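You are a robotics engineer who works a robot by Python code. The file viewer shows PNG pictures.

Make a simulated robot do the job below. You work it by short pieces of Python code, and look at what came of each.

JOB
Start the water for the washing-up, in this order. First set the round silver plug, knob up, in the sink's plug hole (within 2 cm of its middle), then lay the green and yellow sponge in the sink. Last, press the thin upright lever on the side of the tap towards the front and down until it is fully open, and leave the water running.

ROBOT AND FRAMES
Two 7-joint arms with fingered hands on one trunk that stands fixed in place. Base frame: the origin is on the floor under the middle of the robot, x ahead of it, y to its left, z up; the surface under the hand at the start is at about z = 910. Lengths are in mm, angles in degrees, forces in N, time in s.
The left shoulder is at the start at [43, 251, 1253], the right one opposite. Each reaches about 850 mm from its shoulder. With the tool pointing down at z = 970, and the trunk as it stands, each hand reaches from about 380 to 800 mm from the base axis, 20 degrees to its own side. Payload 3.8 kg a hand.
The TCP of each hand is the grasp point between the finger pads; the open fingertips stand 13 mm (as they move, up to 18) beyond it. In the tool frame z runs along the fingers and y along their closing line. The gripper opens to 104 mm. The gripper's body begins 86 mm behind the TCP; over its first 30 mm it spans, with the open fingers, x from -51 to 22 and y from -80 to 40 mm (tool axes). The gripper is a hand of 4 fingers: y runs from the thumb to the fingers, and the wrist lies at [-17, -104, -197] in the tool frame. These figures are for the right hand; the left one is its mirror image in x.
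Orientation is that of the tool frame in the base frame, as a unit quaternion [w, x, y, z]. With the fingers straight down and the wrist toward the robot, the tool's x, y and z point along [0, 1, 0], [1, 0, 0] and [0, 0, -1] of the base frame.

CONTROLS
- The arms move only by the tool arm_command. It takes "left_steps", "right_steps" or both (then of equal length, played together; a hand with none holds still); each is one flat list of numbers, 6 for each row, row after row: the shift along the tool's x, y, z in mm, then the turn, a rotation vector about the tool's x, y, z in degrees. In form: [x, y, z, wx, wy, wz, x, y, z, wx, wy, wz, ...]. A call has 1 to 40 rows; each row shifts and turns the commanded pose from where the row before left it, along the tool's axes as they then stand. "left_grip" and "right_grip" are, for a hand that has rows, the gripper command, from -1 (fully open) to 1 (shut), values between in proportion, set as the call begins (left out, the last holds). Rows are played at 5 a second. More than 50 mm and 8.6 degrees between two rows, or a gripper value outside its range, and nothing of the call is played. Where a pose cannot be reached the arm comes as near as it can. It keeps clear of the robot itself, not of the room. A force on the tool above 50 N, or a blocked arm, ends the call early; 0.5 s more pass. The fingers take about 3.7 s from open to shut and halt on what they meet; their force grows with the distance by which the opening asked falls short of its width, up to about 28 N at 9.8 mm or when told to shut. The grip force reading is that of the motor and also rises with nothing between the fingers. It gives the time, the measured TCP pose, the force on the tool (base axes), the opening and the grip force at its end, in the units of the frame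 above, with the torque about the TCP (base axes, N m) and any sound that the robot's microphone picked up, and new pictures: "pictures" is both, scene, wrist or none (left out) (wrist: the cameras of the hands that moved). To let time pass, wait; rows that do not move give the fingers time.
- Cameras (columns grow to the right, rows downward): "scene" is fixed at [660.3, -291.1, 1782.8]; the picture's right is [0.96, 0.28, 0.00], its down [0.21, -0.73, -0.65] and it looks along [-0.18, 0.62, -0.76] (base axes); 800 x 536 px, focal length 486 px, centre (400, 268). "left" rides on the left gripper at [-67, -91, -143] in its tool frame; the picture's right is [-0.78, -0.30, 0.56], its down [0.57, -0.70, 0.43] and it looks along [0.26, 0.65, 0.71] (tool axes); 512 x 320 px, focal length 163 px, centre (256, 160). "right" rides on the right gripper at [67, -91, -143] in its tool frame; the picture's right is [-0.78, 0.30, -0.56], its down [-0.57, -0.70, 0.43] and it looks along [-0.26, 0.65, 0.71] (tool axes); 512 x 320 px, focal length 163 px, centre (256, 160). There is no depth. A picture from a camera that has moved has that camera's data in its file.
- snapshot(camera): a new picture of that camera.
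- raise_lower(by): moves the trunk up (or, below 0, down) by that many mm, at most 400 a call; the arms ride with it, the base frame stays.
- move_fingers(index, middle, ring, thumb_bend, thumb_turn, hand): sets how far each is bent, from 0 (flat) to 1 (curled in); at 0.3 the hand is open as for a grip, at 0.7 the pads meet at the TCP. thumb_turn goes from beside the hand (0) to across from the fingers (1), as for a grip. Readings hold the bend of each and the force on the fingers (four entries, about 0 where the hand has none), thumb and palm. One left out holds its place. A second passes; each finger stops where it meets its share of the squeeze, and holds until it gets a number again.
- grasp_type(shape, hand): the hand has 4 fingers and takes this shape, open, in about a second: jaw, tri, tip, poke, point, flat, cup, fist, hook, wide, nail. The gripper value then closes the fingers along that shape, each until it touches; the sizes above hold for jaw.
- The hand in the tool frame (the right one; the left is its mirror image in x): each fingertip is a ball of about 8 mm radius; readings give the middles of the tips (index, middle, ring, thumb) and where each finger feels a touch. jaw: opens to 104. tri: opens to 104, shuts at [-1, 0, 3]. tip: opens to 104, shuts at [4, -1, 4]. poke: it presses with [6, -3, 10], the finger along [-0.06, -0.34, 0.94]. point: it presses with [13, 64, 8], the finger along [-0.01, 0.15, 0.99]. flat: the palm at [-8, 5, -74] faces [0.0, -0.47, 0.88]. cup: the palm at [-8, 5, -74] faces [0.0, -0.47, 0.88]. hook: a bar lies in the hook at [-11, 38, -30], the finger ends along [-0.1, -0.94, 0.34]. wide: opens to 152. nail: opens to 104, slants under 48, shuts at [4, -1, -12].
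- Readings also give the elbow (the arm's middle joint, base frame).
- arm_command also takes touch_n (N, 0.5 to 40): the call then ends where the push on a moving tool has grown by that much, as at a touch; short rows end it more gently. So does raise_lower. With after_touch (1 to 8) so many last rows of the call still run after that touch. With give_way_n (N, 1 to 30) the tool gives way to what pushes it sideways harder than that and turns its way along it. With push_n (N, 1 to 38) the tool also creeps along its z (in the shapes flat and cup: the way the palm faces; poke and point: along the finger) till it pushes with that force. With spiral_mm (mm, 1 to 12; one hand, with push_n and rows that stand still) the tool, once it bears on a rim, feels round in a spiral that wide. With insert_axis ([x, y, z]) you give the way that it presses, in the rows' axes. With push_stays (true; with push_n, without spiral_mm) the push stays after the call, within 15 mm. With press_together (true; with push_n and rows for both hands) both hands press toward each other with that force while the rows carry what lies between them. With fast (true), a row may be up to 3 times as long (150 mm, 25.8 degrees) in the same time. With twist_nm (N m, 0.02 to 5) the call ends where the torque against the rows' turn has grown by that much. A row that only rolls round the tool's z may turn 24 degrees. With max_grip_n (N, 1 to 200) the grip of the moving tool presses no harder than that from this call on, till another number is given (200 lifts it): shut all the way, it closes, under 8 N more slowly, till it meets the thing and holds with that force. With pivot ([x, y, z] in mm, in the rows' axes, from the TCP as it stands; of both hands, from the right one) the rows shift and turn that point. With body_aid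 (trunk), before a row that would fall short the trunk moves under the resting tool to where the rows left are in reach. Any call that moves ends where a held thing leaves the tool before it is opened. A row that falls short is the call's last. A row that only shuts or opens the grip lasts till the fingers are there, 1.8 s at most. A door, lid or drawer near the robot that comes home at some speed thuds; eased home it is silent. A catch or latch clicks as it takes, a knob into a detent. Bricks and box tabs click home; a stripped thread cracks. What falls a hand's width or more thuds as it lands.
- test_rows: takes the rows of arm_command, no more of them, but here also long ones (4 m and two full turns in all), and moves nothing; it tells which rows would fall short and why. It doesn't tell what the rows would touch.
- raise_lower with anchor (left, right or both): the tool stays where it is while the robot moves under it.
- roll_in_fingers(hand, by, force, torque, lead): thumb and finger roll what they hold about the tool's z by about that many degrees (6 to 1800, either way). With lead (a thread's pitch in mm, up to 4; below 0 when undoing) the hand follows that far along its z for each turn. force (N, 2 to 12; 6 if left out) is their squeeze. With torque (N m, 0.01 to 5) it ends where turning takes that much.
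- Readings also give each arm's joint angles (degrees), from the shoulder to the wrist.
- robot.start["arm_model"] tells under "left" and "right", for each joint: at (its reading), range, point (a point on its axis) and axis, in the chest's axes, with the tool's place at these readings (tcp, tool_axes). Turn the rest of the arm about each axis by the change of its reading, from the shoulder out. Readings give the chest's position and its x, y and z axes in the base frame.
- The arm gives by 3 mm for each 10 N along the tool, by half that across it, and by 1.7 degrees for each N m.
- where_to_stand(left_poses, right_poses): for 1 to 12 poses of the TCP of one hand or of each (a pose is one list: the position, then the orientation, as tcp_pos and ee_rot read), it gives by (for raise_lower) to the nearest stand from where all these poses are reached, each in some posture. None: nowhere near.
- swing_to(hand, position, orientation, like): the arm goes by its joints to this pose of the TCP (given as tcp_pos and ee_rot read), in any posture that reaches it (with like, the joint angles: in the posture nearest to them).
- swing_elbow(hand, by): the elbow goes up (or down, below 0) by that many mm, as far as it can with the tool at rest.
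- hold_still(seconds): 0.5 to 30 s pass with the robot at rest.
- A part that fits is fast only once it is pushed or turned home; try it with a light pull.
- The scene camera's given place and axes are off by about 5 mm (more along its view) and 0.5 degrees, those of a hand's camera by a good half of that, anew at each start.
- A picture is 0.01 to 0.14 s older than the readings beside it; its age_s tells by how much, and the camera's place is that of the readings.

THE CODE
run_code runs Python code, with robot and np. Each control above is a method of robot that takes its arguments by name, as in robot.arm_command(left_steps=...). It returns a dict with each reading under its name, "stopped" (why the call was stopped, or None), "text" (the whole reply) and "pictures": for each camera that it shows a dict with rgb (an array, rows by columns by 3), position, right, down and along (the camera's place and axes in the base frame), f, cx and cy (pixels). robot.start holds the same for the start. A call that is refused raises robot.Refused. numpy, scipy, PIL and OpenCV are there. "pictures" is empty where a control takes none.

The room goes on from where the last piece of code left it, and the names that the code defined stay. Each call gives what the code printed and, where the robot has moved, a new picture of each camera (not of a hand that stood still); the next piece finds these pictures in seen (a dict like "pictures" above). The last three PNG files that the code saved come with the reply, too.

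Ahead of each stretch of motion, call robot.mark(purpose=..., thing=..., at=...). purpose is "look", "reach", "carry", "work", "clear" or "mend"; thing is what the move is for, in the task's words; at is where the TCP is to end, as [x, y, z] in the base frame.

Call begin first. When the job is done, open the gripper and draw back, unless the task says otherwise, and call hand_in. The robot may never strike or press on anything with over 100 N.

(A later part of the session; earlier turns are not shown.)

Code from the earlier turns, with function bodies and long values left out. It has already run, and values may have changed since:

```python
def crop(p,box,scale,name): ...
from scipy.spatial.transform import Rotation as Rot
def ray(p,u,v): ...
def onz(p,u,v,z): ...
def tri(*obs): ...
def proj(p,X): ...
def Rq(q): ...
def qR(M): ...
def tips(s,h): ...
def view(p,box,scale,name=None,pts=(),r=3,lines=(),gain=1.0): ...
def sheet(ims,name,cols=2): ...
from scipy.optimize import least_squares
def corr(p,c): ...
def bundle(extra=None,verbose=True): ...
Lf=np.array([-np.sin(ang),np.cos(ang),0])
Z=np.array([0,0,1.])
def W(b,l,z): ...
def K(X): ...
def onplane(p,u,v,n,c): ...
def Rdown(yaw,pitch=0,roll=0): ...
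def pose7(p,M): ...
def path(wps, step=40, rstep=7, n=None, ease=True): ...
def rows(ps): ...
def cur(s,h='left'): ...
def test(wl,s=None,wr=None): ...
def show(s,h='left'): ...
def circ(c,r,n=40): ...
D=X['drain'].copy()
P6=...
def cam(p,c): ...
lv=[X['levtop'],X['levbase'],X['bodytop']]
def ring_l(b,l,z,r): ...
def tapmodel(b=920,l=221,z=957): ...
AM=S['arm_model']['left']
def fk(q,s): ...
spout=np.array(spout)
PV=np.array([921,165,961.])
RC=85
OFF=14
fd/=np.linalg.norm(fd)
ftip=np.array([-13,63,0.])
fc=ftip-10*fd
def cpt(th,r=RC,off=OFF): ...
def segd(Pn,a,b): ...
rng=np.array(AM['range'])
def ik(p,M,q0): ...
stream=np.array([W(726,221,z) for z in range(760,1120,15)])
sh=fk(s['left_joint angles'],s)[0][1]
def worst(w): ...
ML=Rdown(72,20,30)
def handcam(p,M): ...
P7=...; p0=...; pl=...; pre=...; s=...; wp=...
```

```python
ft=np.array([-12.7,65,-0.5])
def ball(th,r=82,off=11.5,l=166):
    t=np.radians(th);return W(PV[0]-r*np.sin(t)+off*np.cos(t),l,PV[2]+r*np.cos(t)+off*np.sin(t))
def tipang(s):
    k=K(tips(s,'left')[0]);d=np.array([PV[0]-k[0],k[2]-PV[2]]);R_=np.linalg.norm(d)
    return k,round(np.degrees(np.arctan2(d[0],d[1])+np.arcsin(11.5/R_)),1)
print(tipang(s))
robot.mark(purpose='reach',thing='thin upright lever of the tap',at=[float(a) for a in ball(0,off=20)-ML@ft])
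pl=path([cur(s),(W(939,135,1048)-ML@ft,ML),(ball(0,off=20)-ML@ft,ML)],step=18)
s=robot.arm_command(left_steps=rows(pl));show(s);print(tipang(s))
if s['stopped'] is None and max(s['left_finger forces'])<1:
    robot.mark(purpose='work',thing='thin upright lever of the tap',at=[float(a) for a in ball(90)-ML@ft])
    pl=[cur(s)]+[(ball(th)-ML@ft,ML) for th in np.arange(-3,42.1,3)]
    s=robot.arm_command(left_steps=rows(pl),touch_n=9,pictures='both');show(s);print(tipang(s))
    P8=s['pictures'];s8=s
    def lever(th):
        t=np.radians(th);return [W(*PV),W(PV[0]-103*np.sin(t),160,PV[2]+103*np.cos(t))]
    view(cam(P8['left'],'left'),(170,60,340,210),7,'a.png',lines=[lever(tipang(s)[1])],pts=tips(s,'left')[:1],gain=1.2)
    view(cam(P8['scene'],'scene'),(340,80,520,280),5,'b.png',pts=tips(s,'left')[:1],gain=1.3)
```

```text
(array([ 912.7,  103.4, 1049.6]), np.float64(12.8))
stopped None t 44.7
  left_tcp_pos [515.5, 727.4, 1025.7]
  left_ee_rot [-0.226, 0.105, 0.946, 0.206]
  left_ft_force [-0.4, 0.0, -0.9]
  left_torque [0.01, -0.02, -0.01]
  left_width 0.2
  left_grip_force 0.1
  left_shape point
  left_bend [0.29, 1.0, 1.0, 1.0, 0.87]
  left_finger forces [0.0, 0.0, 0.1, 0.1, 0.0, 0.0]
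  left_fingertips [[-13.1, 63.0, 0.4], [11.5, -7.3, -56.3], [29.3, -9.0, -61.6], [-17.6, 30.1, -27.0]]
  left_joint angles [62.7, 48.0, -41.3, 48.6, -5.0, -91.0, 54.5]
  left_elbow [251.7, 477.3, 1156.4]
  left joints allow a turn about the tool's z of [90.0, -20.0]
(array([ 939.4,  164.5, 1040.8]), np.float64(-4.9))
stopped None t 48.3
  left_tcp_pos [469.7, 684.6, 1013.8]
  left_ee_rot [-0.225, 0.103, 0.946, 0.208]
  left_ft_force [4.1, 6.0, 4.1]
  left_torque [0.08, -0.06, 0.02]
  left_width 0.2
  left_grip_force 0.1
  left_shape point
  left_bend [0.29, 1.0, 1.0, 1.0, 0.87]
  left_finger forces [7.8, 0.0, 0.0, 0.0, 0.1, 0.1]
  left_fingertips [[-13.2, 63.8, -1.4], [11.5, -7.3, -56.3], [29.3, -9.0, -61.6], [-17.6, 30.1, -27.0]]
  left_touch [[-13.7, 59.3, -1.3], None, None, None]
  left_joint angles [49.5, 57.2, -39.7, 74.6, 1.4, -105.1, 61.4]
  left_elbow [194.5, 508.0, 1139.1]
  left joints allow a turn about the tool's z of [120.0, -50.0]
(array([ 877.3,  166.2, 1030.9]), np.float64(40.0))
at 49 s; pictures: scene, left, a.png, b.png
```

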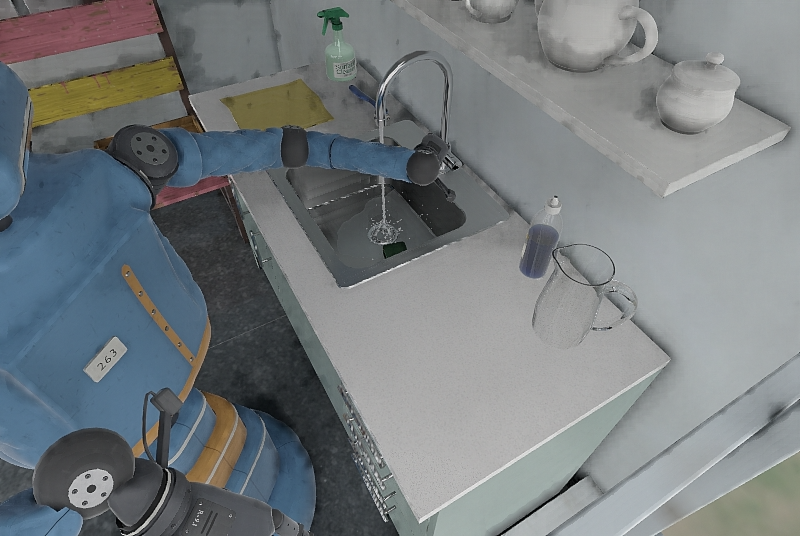

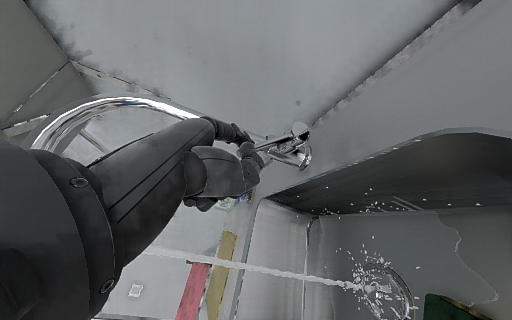

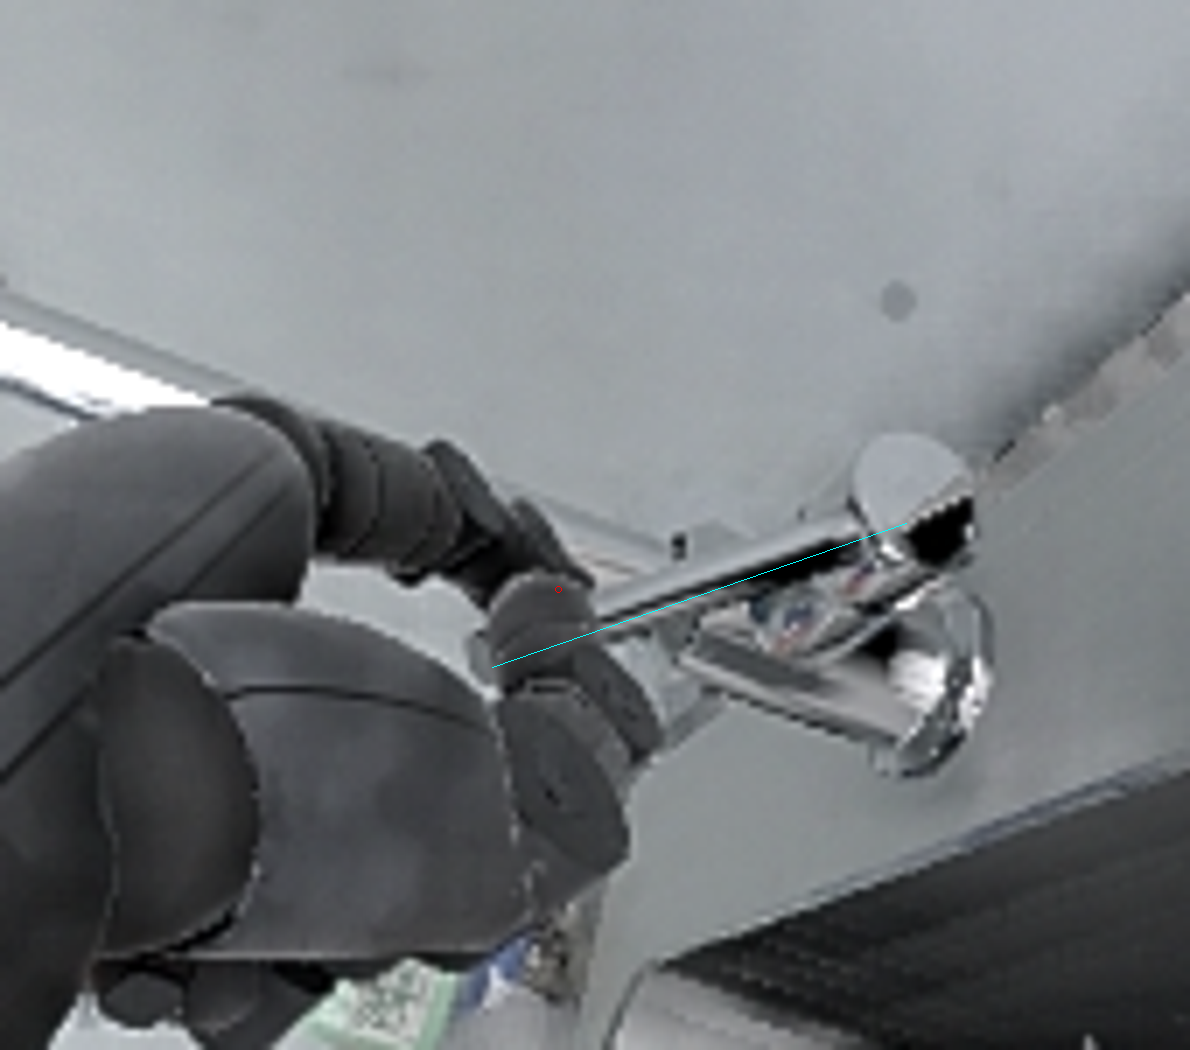

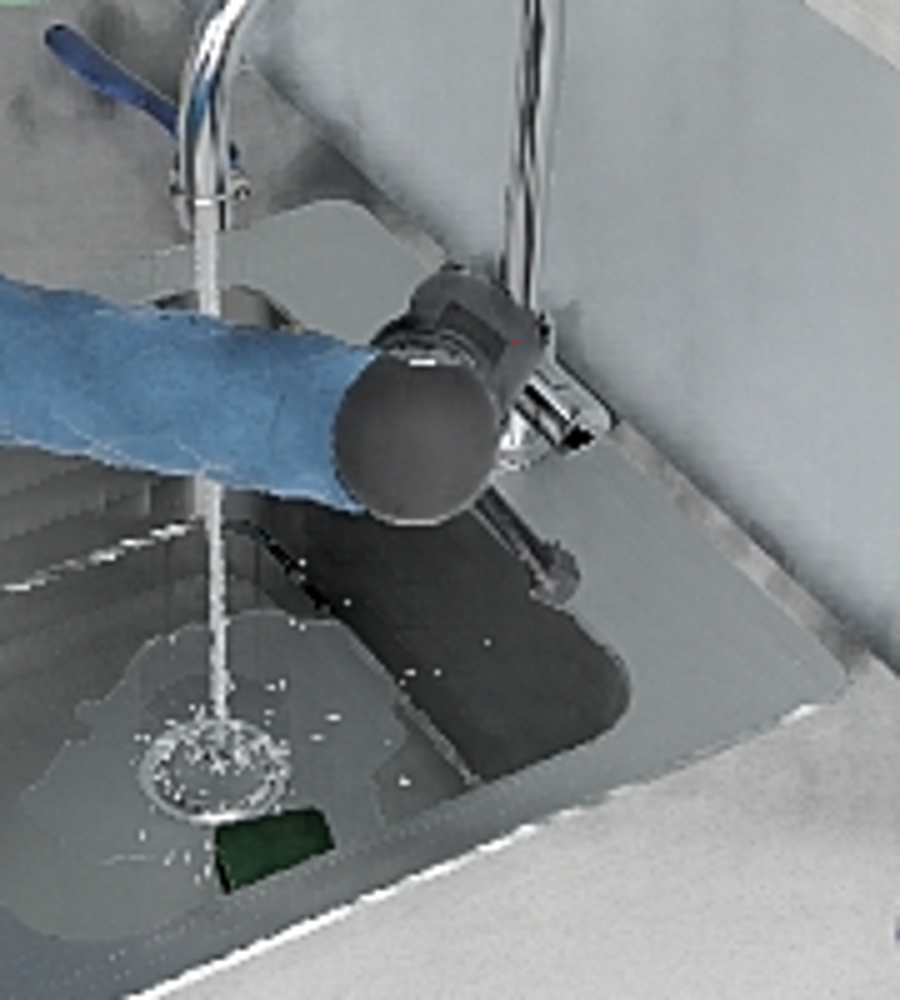

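```python
pl=[(ball(th)-ML@ft,ML) for th in [42,43.5,45,47,49]+list(np.arange(52,97.1,3))]
s=robot.arm_command(left_steps=rows(pl),touch_n=6,pictures='both');show(s);print(tipang(s),K(s['left_ft_force']))
P9=s['pictures'];s9=s
view(cam(P9['left'],'left'),(170,60,340,210),7,'a.png',lines=[lever(tipang(s)[1])],pts=tips(s,'left')[:1],gain=1.2)
view(cam(P9['scene'],'scene'),(340,80,520,280),5,'b.png',pts=tips(s,'left')[:1],gain=1.3)
```

```text
stopped stopped in row 6 (left hand): the force on the tool changed by as much as was asked; the commanded pose now lies on the row's line, as far along as the tool got t 54.2
  left_tcp_pos [465.4, 685.1, 1015.8]
  left_ee_rot [-0.222, 0.102, 0.946, 0.212]
  left_ft_force [5.7, 11.8, 5.2]
  left_torque [0.1, -0.09, 0.07]
  left_width 96.0
  left_grip_force 0.1
  left_shape point
  left_bend [0.3, 1.0, 1.0, 1.0, 0.87]
  left_finger forces [12.5, 0.0, 0.0, 0.0, 0.1, 0.0]
  left_fingertips [[-12.5, 61.5, 0.6], [11.5, -7.3, -56.3], [29.3, -9.0, -61.6], [-17.6, 30.1, -27.0]]
  left_touch [[-13.8, 57.2, -2.6], None, None, None]
  left_joint angles [48.8, 57.7, -39.3, 75.8, 1.3, -105.3, 61.8]
  left_elbow [195.0, 512.5, 1141.3]
  left joints allow a turn about the tool's z of [120.0, -50.0]
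  stopped in row 6 (left hand) the force on the tool changed by as much as was asked; the commanded pose now lies on the row's line, as far along as the tool got
(array([ 872.2,  170.2, 1031.4]), np.float64(42.4)) [12.4  4.3  5.2]
at 55 s; pictures: scene, left, a.png, b.png
```

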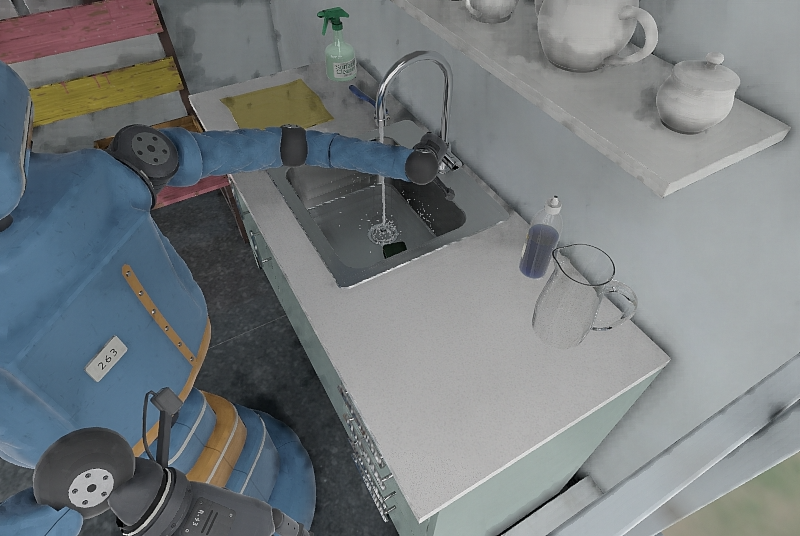

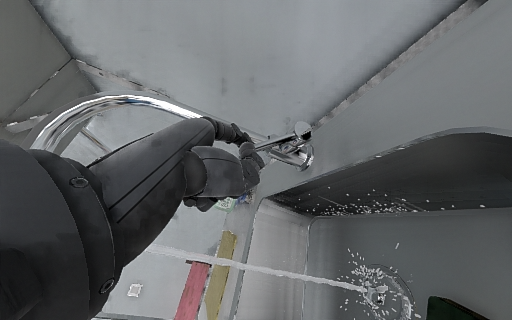

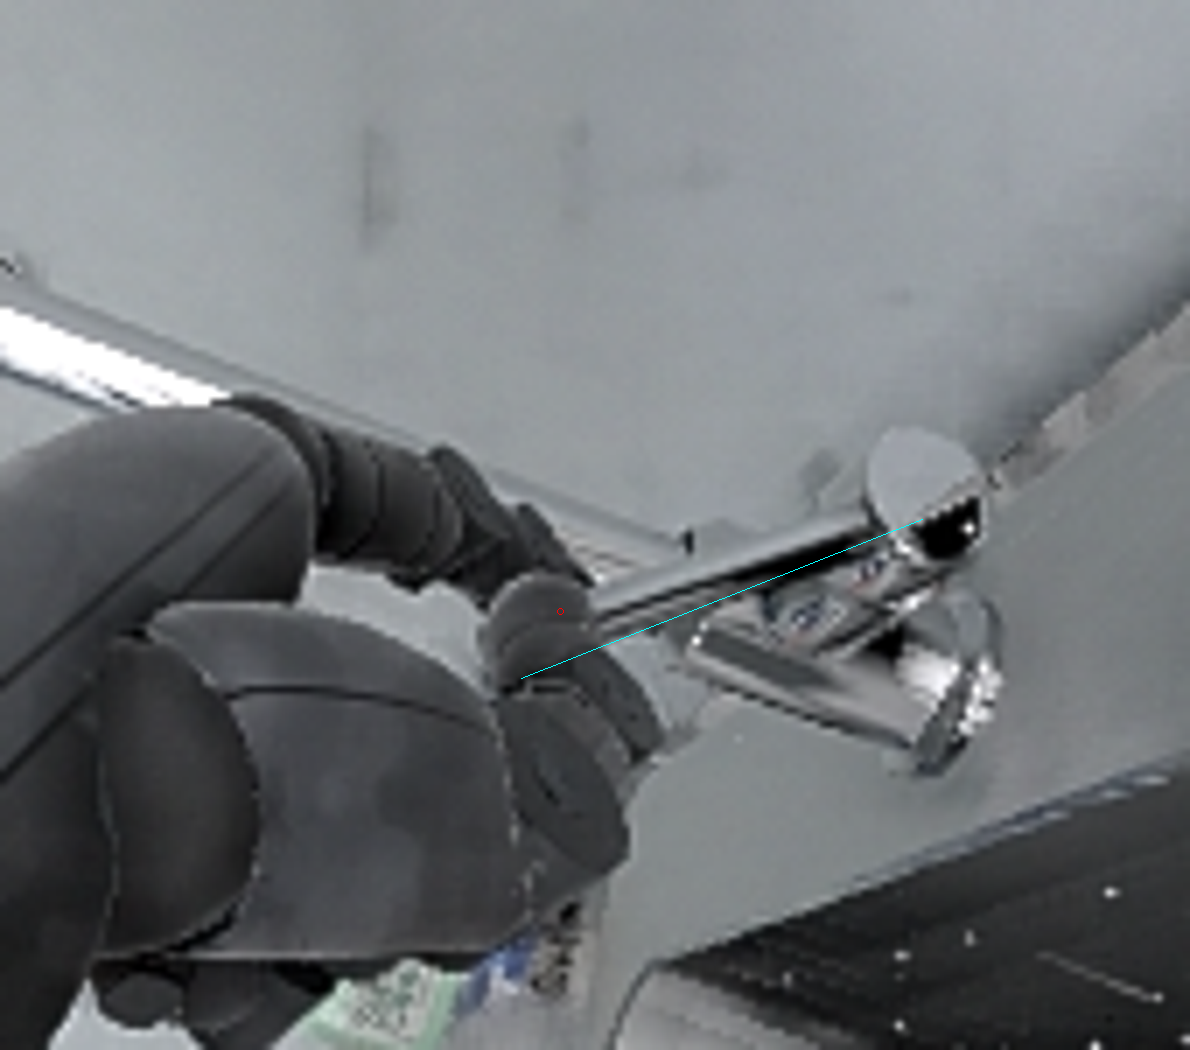

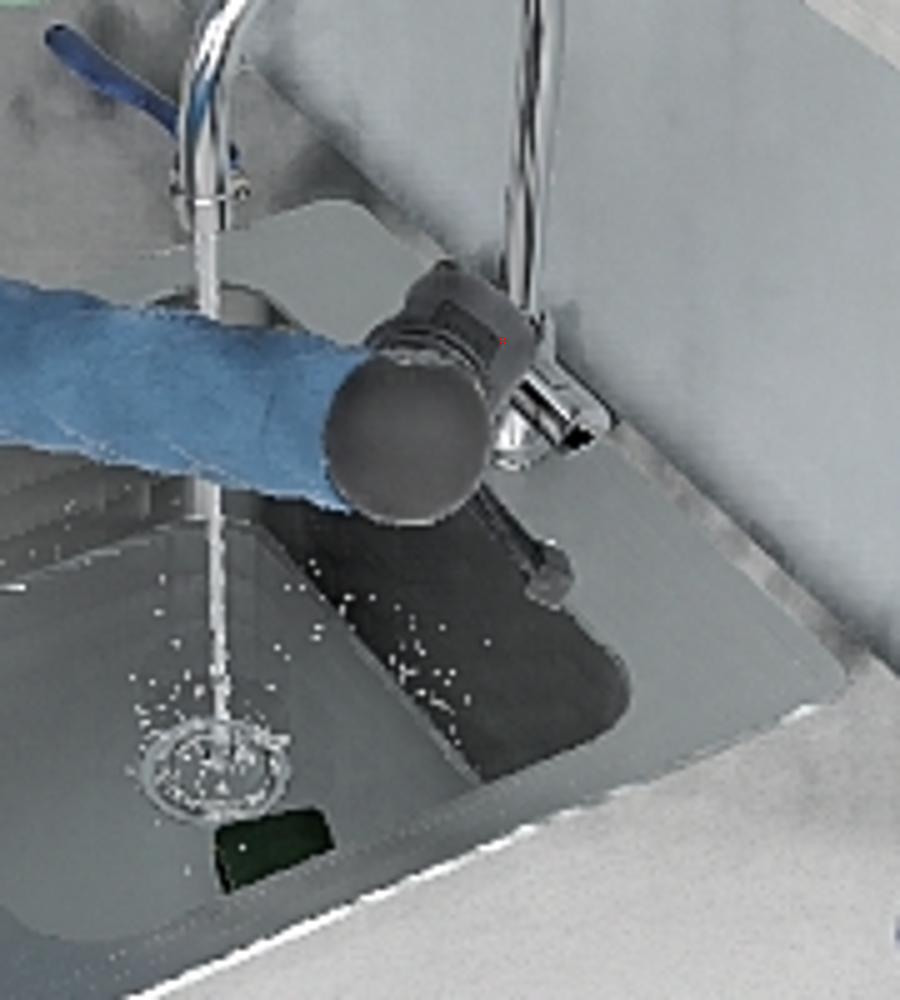

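```python
def levang(p,pts):
    k=[K(onplane(p,u,v,Lf,l)) for u,v,l in pts];d=k[1]-k[0]
    return k,round(np.degrees(np.arctan2(-d[0],d[2])),1),round(np.degrees(np.arctan2(PV[0]-k[1][0],k[1][2]-PV[2])),1)
print(levang(cam(P8['left'],'left'),[(170+850/7,60+533/7,164),(170+600/7,60+620/7,161)]))
print(levang(cam(P9['left'],'left'),[(170+866/7,60+527/7,164),(170+600/7,60+621/7,161)]))
p0,M0=cur(s);print(K(p0))
wp=[(p0+W(10,-8,16),M0),(p0+W(0,-70,45),Rdown(64,16,22)),(W(730,-10,1085),Rdown(42,6,8)),(W(640,-70,1090),Rdown(25))]
plr=path([cur(s)]+wp,step=30,rstep=6)
for p,M in plr:
    w=p+M@[17,-104,-197];print(K(p),'wrist',K(w),'cam',K(p+M@[-67,-91,-143]),'tip',K(p+M@ft),round(worst(w)))
print(robot.test_rows(left_steps=rows(plr))['text'])
```

```text
([array([912.4, 164. , 974.5]), array([ 871.1,  161. , 1023.1])], np.float64(40.3), np.float64(38.8))
([array([912.7, 164. , 974.5]), array([ 867.9,  161. , 1025.8])], np.float64(41.1), np.float64(39.3))
[ 814.1  152.5 1015.8]
[ 814.1  152.5 1015.8] wrist [ 707.9    5.7 1146.5] cam [ 767.8  -15.7 1068.4] tip [ 875.2  170.9 1033.5] 97
[ 821.   147.5 1027. ] wrist [ 714.9    0.7 1157.7] cam [ 774.7  -20.8 1079.6] tip [ 882.1  165.9 1044.6] 98
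[ 828.2  130.7 1042.3] wrist [ 718.8  -10.6 1176.4] cam [ 777.8  -35.2 1098.6] tip [ 889.8  147.9 1059.4] 104
[ 823.7  102.5 1053.8] wrist [ 704.7  -19.3 1198.5] cam [ 760.5  -54.2 1122.2] tip [ 886.8  115.6 1069.1] 111
[ 812.2   80.2 1061.7] wrist [ 686.2  -21.3 1215.9] cam [ 737.3  -65.7 1141.3] tip [ 876.4   88.8 1075.3] 117
[ 798.7   63.9 1067.9] wrist [ 669.   -19.9 1229.3] cam [ 714.9  -71.7 1156.2] tip [ 863.7   68.3 1079.8] 121
[ 784.5   47.5 1073.2] wrist [ 652.7  -17.7 1241.3] cam [ 692.8  -76.6 1170.1] tip [ 850.    47.5 1083.6] 125
[ 769.7   31.1 1077.7] wrist [ 637.5  -15.4 1251.7] cam [ 671.1  -80.6 1182.7] tip [ 835.1   26.4 1086.6] 130
[ 754.    14.4 1081.3] wrist [ 623.6  -13.7 1260.5] cam [ 650.1  -84.3 1193.9] tip [ 819.2    5.1 1088.9] 136
[ 737.6   -2.4 1084.1] wrist [ 610.9  -13.2 1267.7] cam [ 629.8  -88.3 1203.3] tip [ 802.   -16.5 1090.2] 141
[ 720.   -19.1 1086. ] wrist [ 598.8  -14.2 1273.6] cam [ 609.9  -92.6 1211.3] tip [ 783.3  -38.  1090.8] 145
[ 699.6  -34.6 1087.7] wrist [ 585.2  -14.8 1278.6] cam [ 588.5  -95.6 1218.6] tip [ 761.5  -58.  1091.2] 150
[ 676.9  -49.  1089.1] wrist [ 570.6  -15.4 1282.7] cam [ 565.9  -97.9 1225.2] tip [ 736.9  -76.9 1091.4] 155
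[ 652.5  -63.  1089.9] wrist [ 555.7  -16.8 1285.8] cam [ 542.9 -100.1 1230.7] tip [ 710.4  -95.2 1091. ] 160
[ 640.  -70. 1090.] wrist [ 548.3  -18.1 1287. ] cam [ 531.5 -101.5 1233. ] tip [ 696.6 -104.4 1090.5] 161
every row is in reach
left fingertips at the last pose, as now bent (base frame): [[563.0, 415.0, 1089.0], [490.0, 408.0, 1146.0], [481.0, 425.0, 1151.0], [536.0, 397.0, 1116.0]]
at 59 s; pictures: scene, left
```

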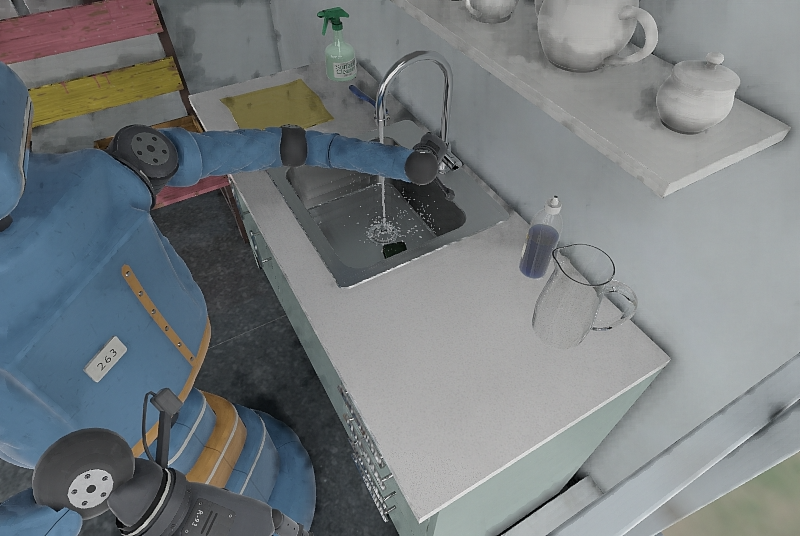

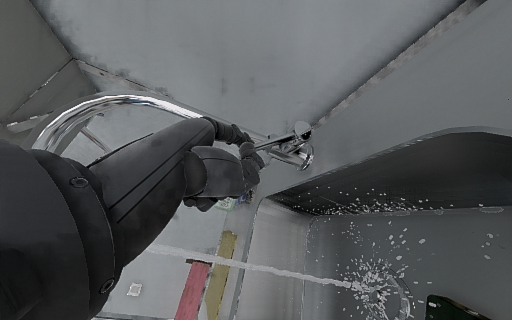

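```python
robot.mark(purpose='clear',thing='thin upright lever of the tap',at=[float(a) for a in W(640,-70,1090)])
wp[0]=(p0+W(13,-7,18),M0)
plr=path([(p0,M0)]+wp,step=30,rstep=6)
s=robot.arm_command(left_steps=rows(plr));show(s)
if s['stopped'] is None: s=robot.grasp_type(shape='jaw',hand='left');show(s)
PA={c:robot.snapshot(camera=c)['pictures'][c] for c in('left','scene')}
view(cam(PA['scene'],'scene'),(340,100,500,280),6,'a.png',lines=[[a+W(0,0,14) for a in lever(40)]],gain=1.3)
view(cam(PA['left'],'left'),(0,60,300,320),4,'b.png',gain=1.2)
print('knob offset from hole',onz(cam(P7['scene'],'scene'),340+217/5,80+750/5,760)[:2]-D[:2],onz(cam(P6['left'],'left'),130+212/4,100+608/4,760)[:2]-D[:2])
```

```text
stopped None t 62.9
  left_tcp_pos [500.7, 400.9, 1089.4]
  left_ee_rot [-0.002, 0.537, 0.843, -0.006]
  left_ft_force [-0.2, -0.2, 0.2]
  left_torque [0.0, -0.01, 0.0]
  left_width 96.0
  left_grip_force 0.0
  left_shape point
  left_bend [0.3, 1.0, 1.0, 1.0, 0.87]
  left_finger forces [0.0, 0.0, 0.0, 0.1, 0.0, 0.0]
  left_fingertips [[-13.2, 62.7, 0.2], [11.5, -7.3, -56.3], [29.3, -9.0, -61.6], [-18.4, 30.0, -26.2]]
  left_joint angles [44.4, 56.6, -19.8, 116.7, 43.3, -103.2, 51.6]
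  left_elbow [187.5, 513.4, 1130.9]
  left joints allow a turn about the tool's z of [210.0, -130.0]
stopped None t 64.1
  left_tcp_pos [501.1, 400.7, 1089.2]
  left_ee_rot [-0.002, 0.537, 0.844, -0.007]
  left_ft_force [-1.2, 0.1, 0.3]
  left_torque [0.0, -0.01, 0.01]
  left_width 92.7
  left_grip_force 0.1
  left_shape jaw
  left_bend [0.31, 0.33, 0.36, 0.35, 0.97]
  left_finger forces [0.0, 0.0, 0.0, 0.1, 0.0, 0.0]
  left_fingertips [[-12.4, 59.6, 2.4], [11.1, 56.2, 4.3], [33.9, 52.3, 1.5], [-1.0, -54.2, 2.9]]
  left_joint angles [44.5, 56.5, -19.8, 116.5, 43.3, -103.3, 51.6]
  left_elbow [187.1, 513.8, 1133.4]
knob offset from hole [ 2.1 -2.5] [3.8 1. ]
at 65 s; pictures: scene, left, a.png, b.png
```

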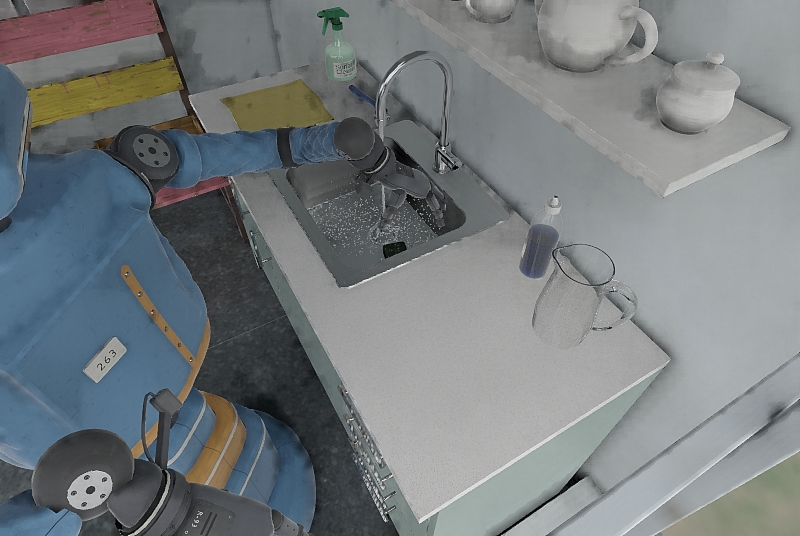

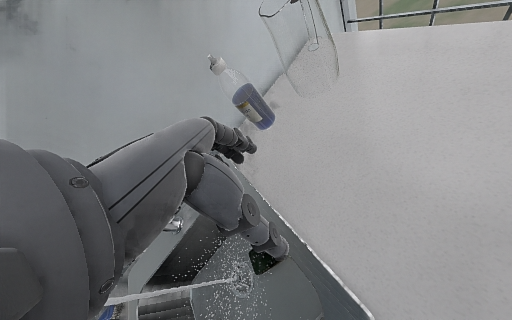

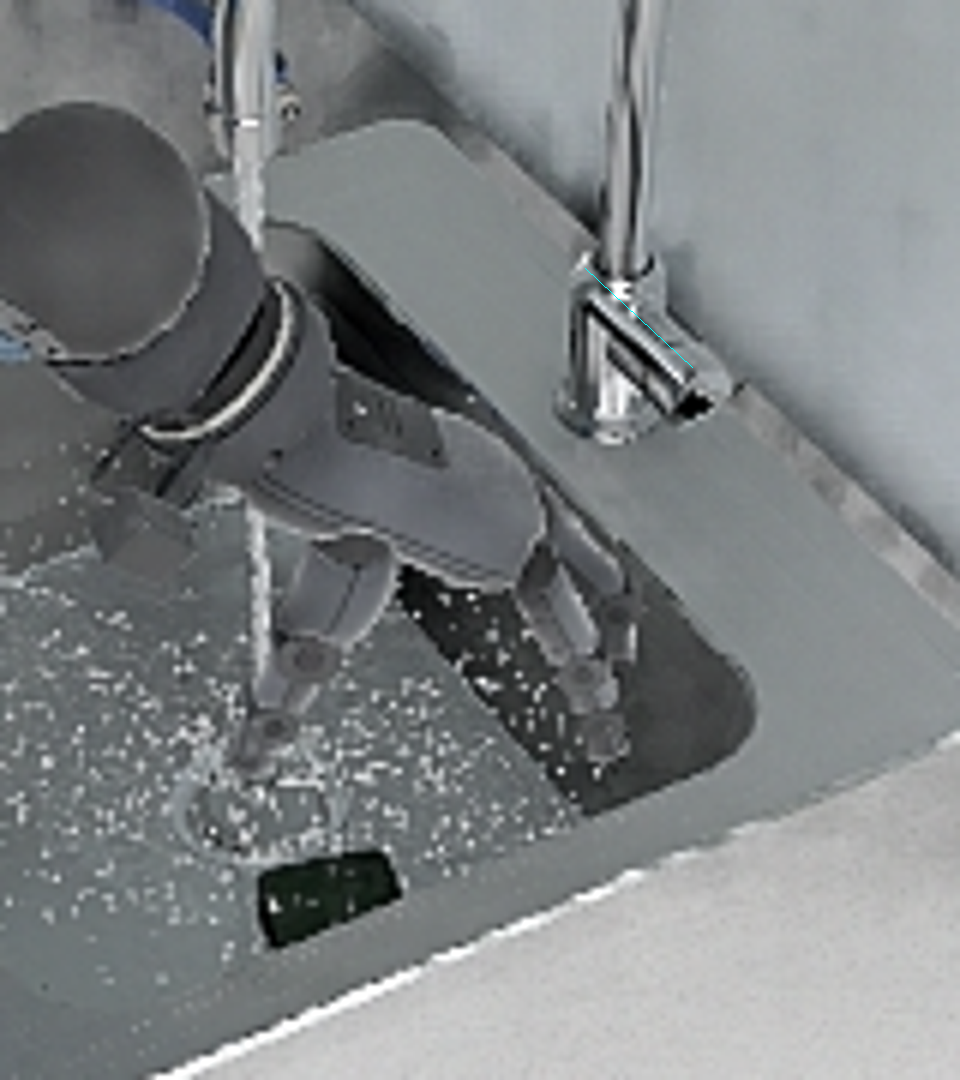

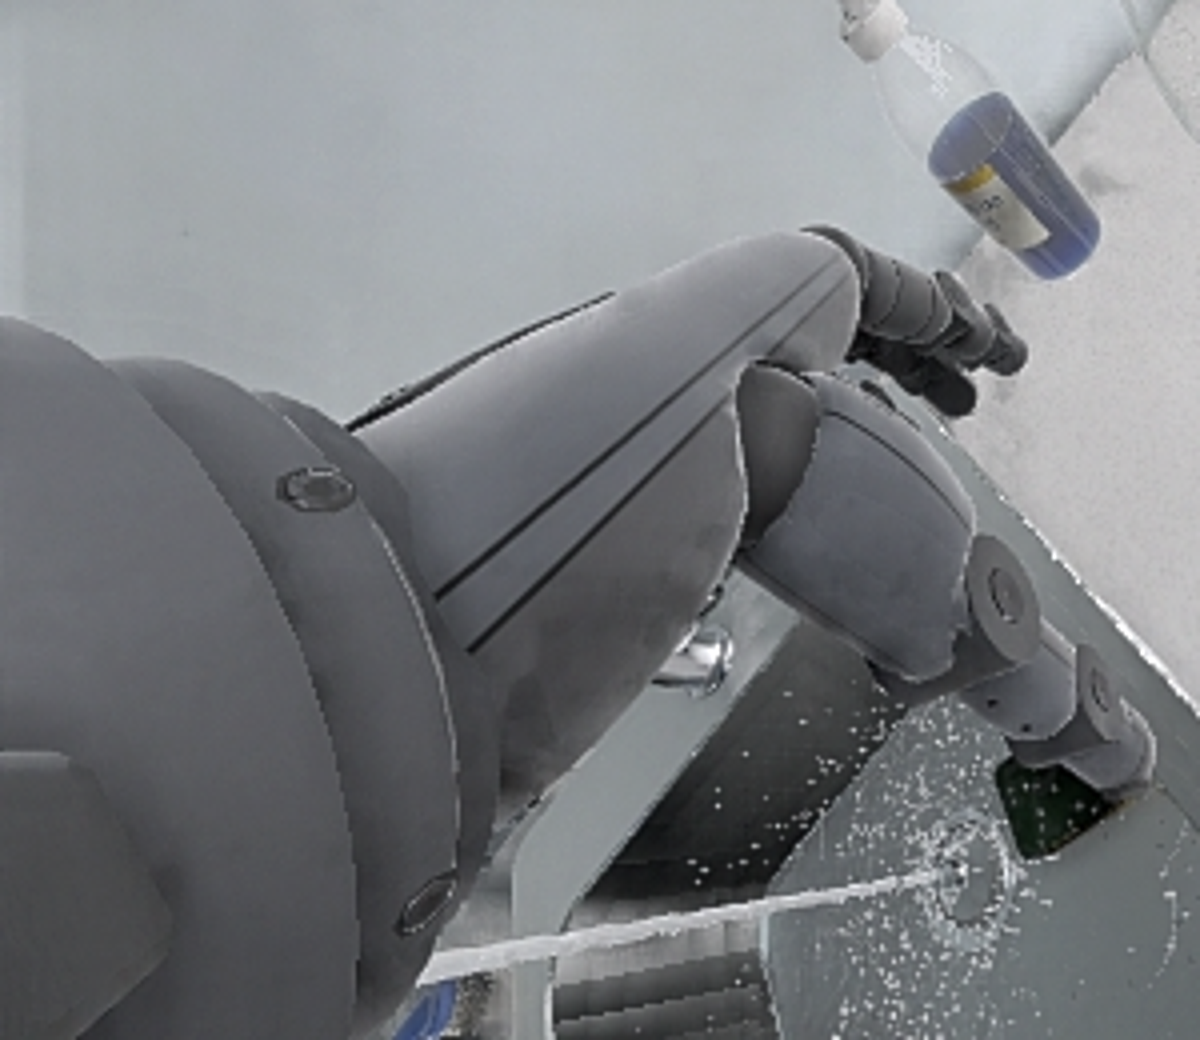

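Request:
hand_in()

```text
Handed in.
```

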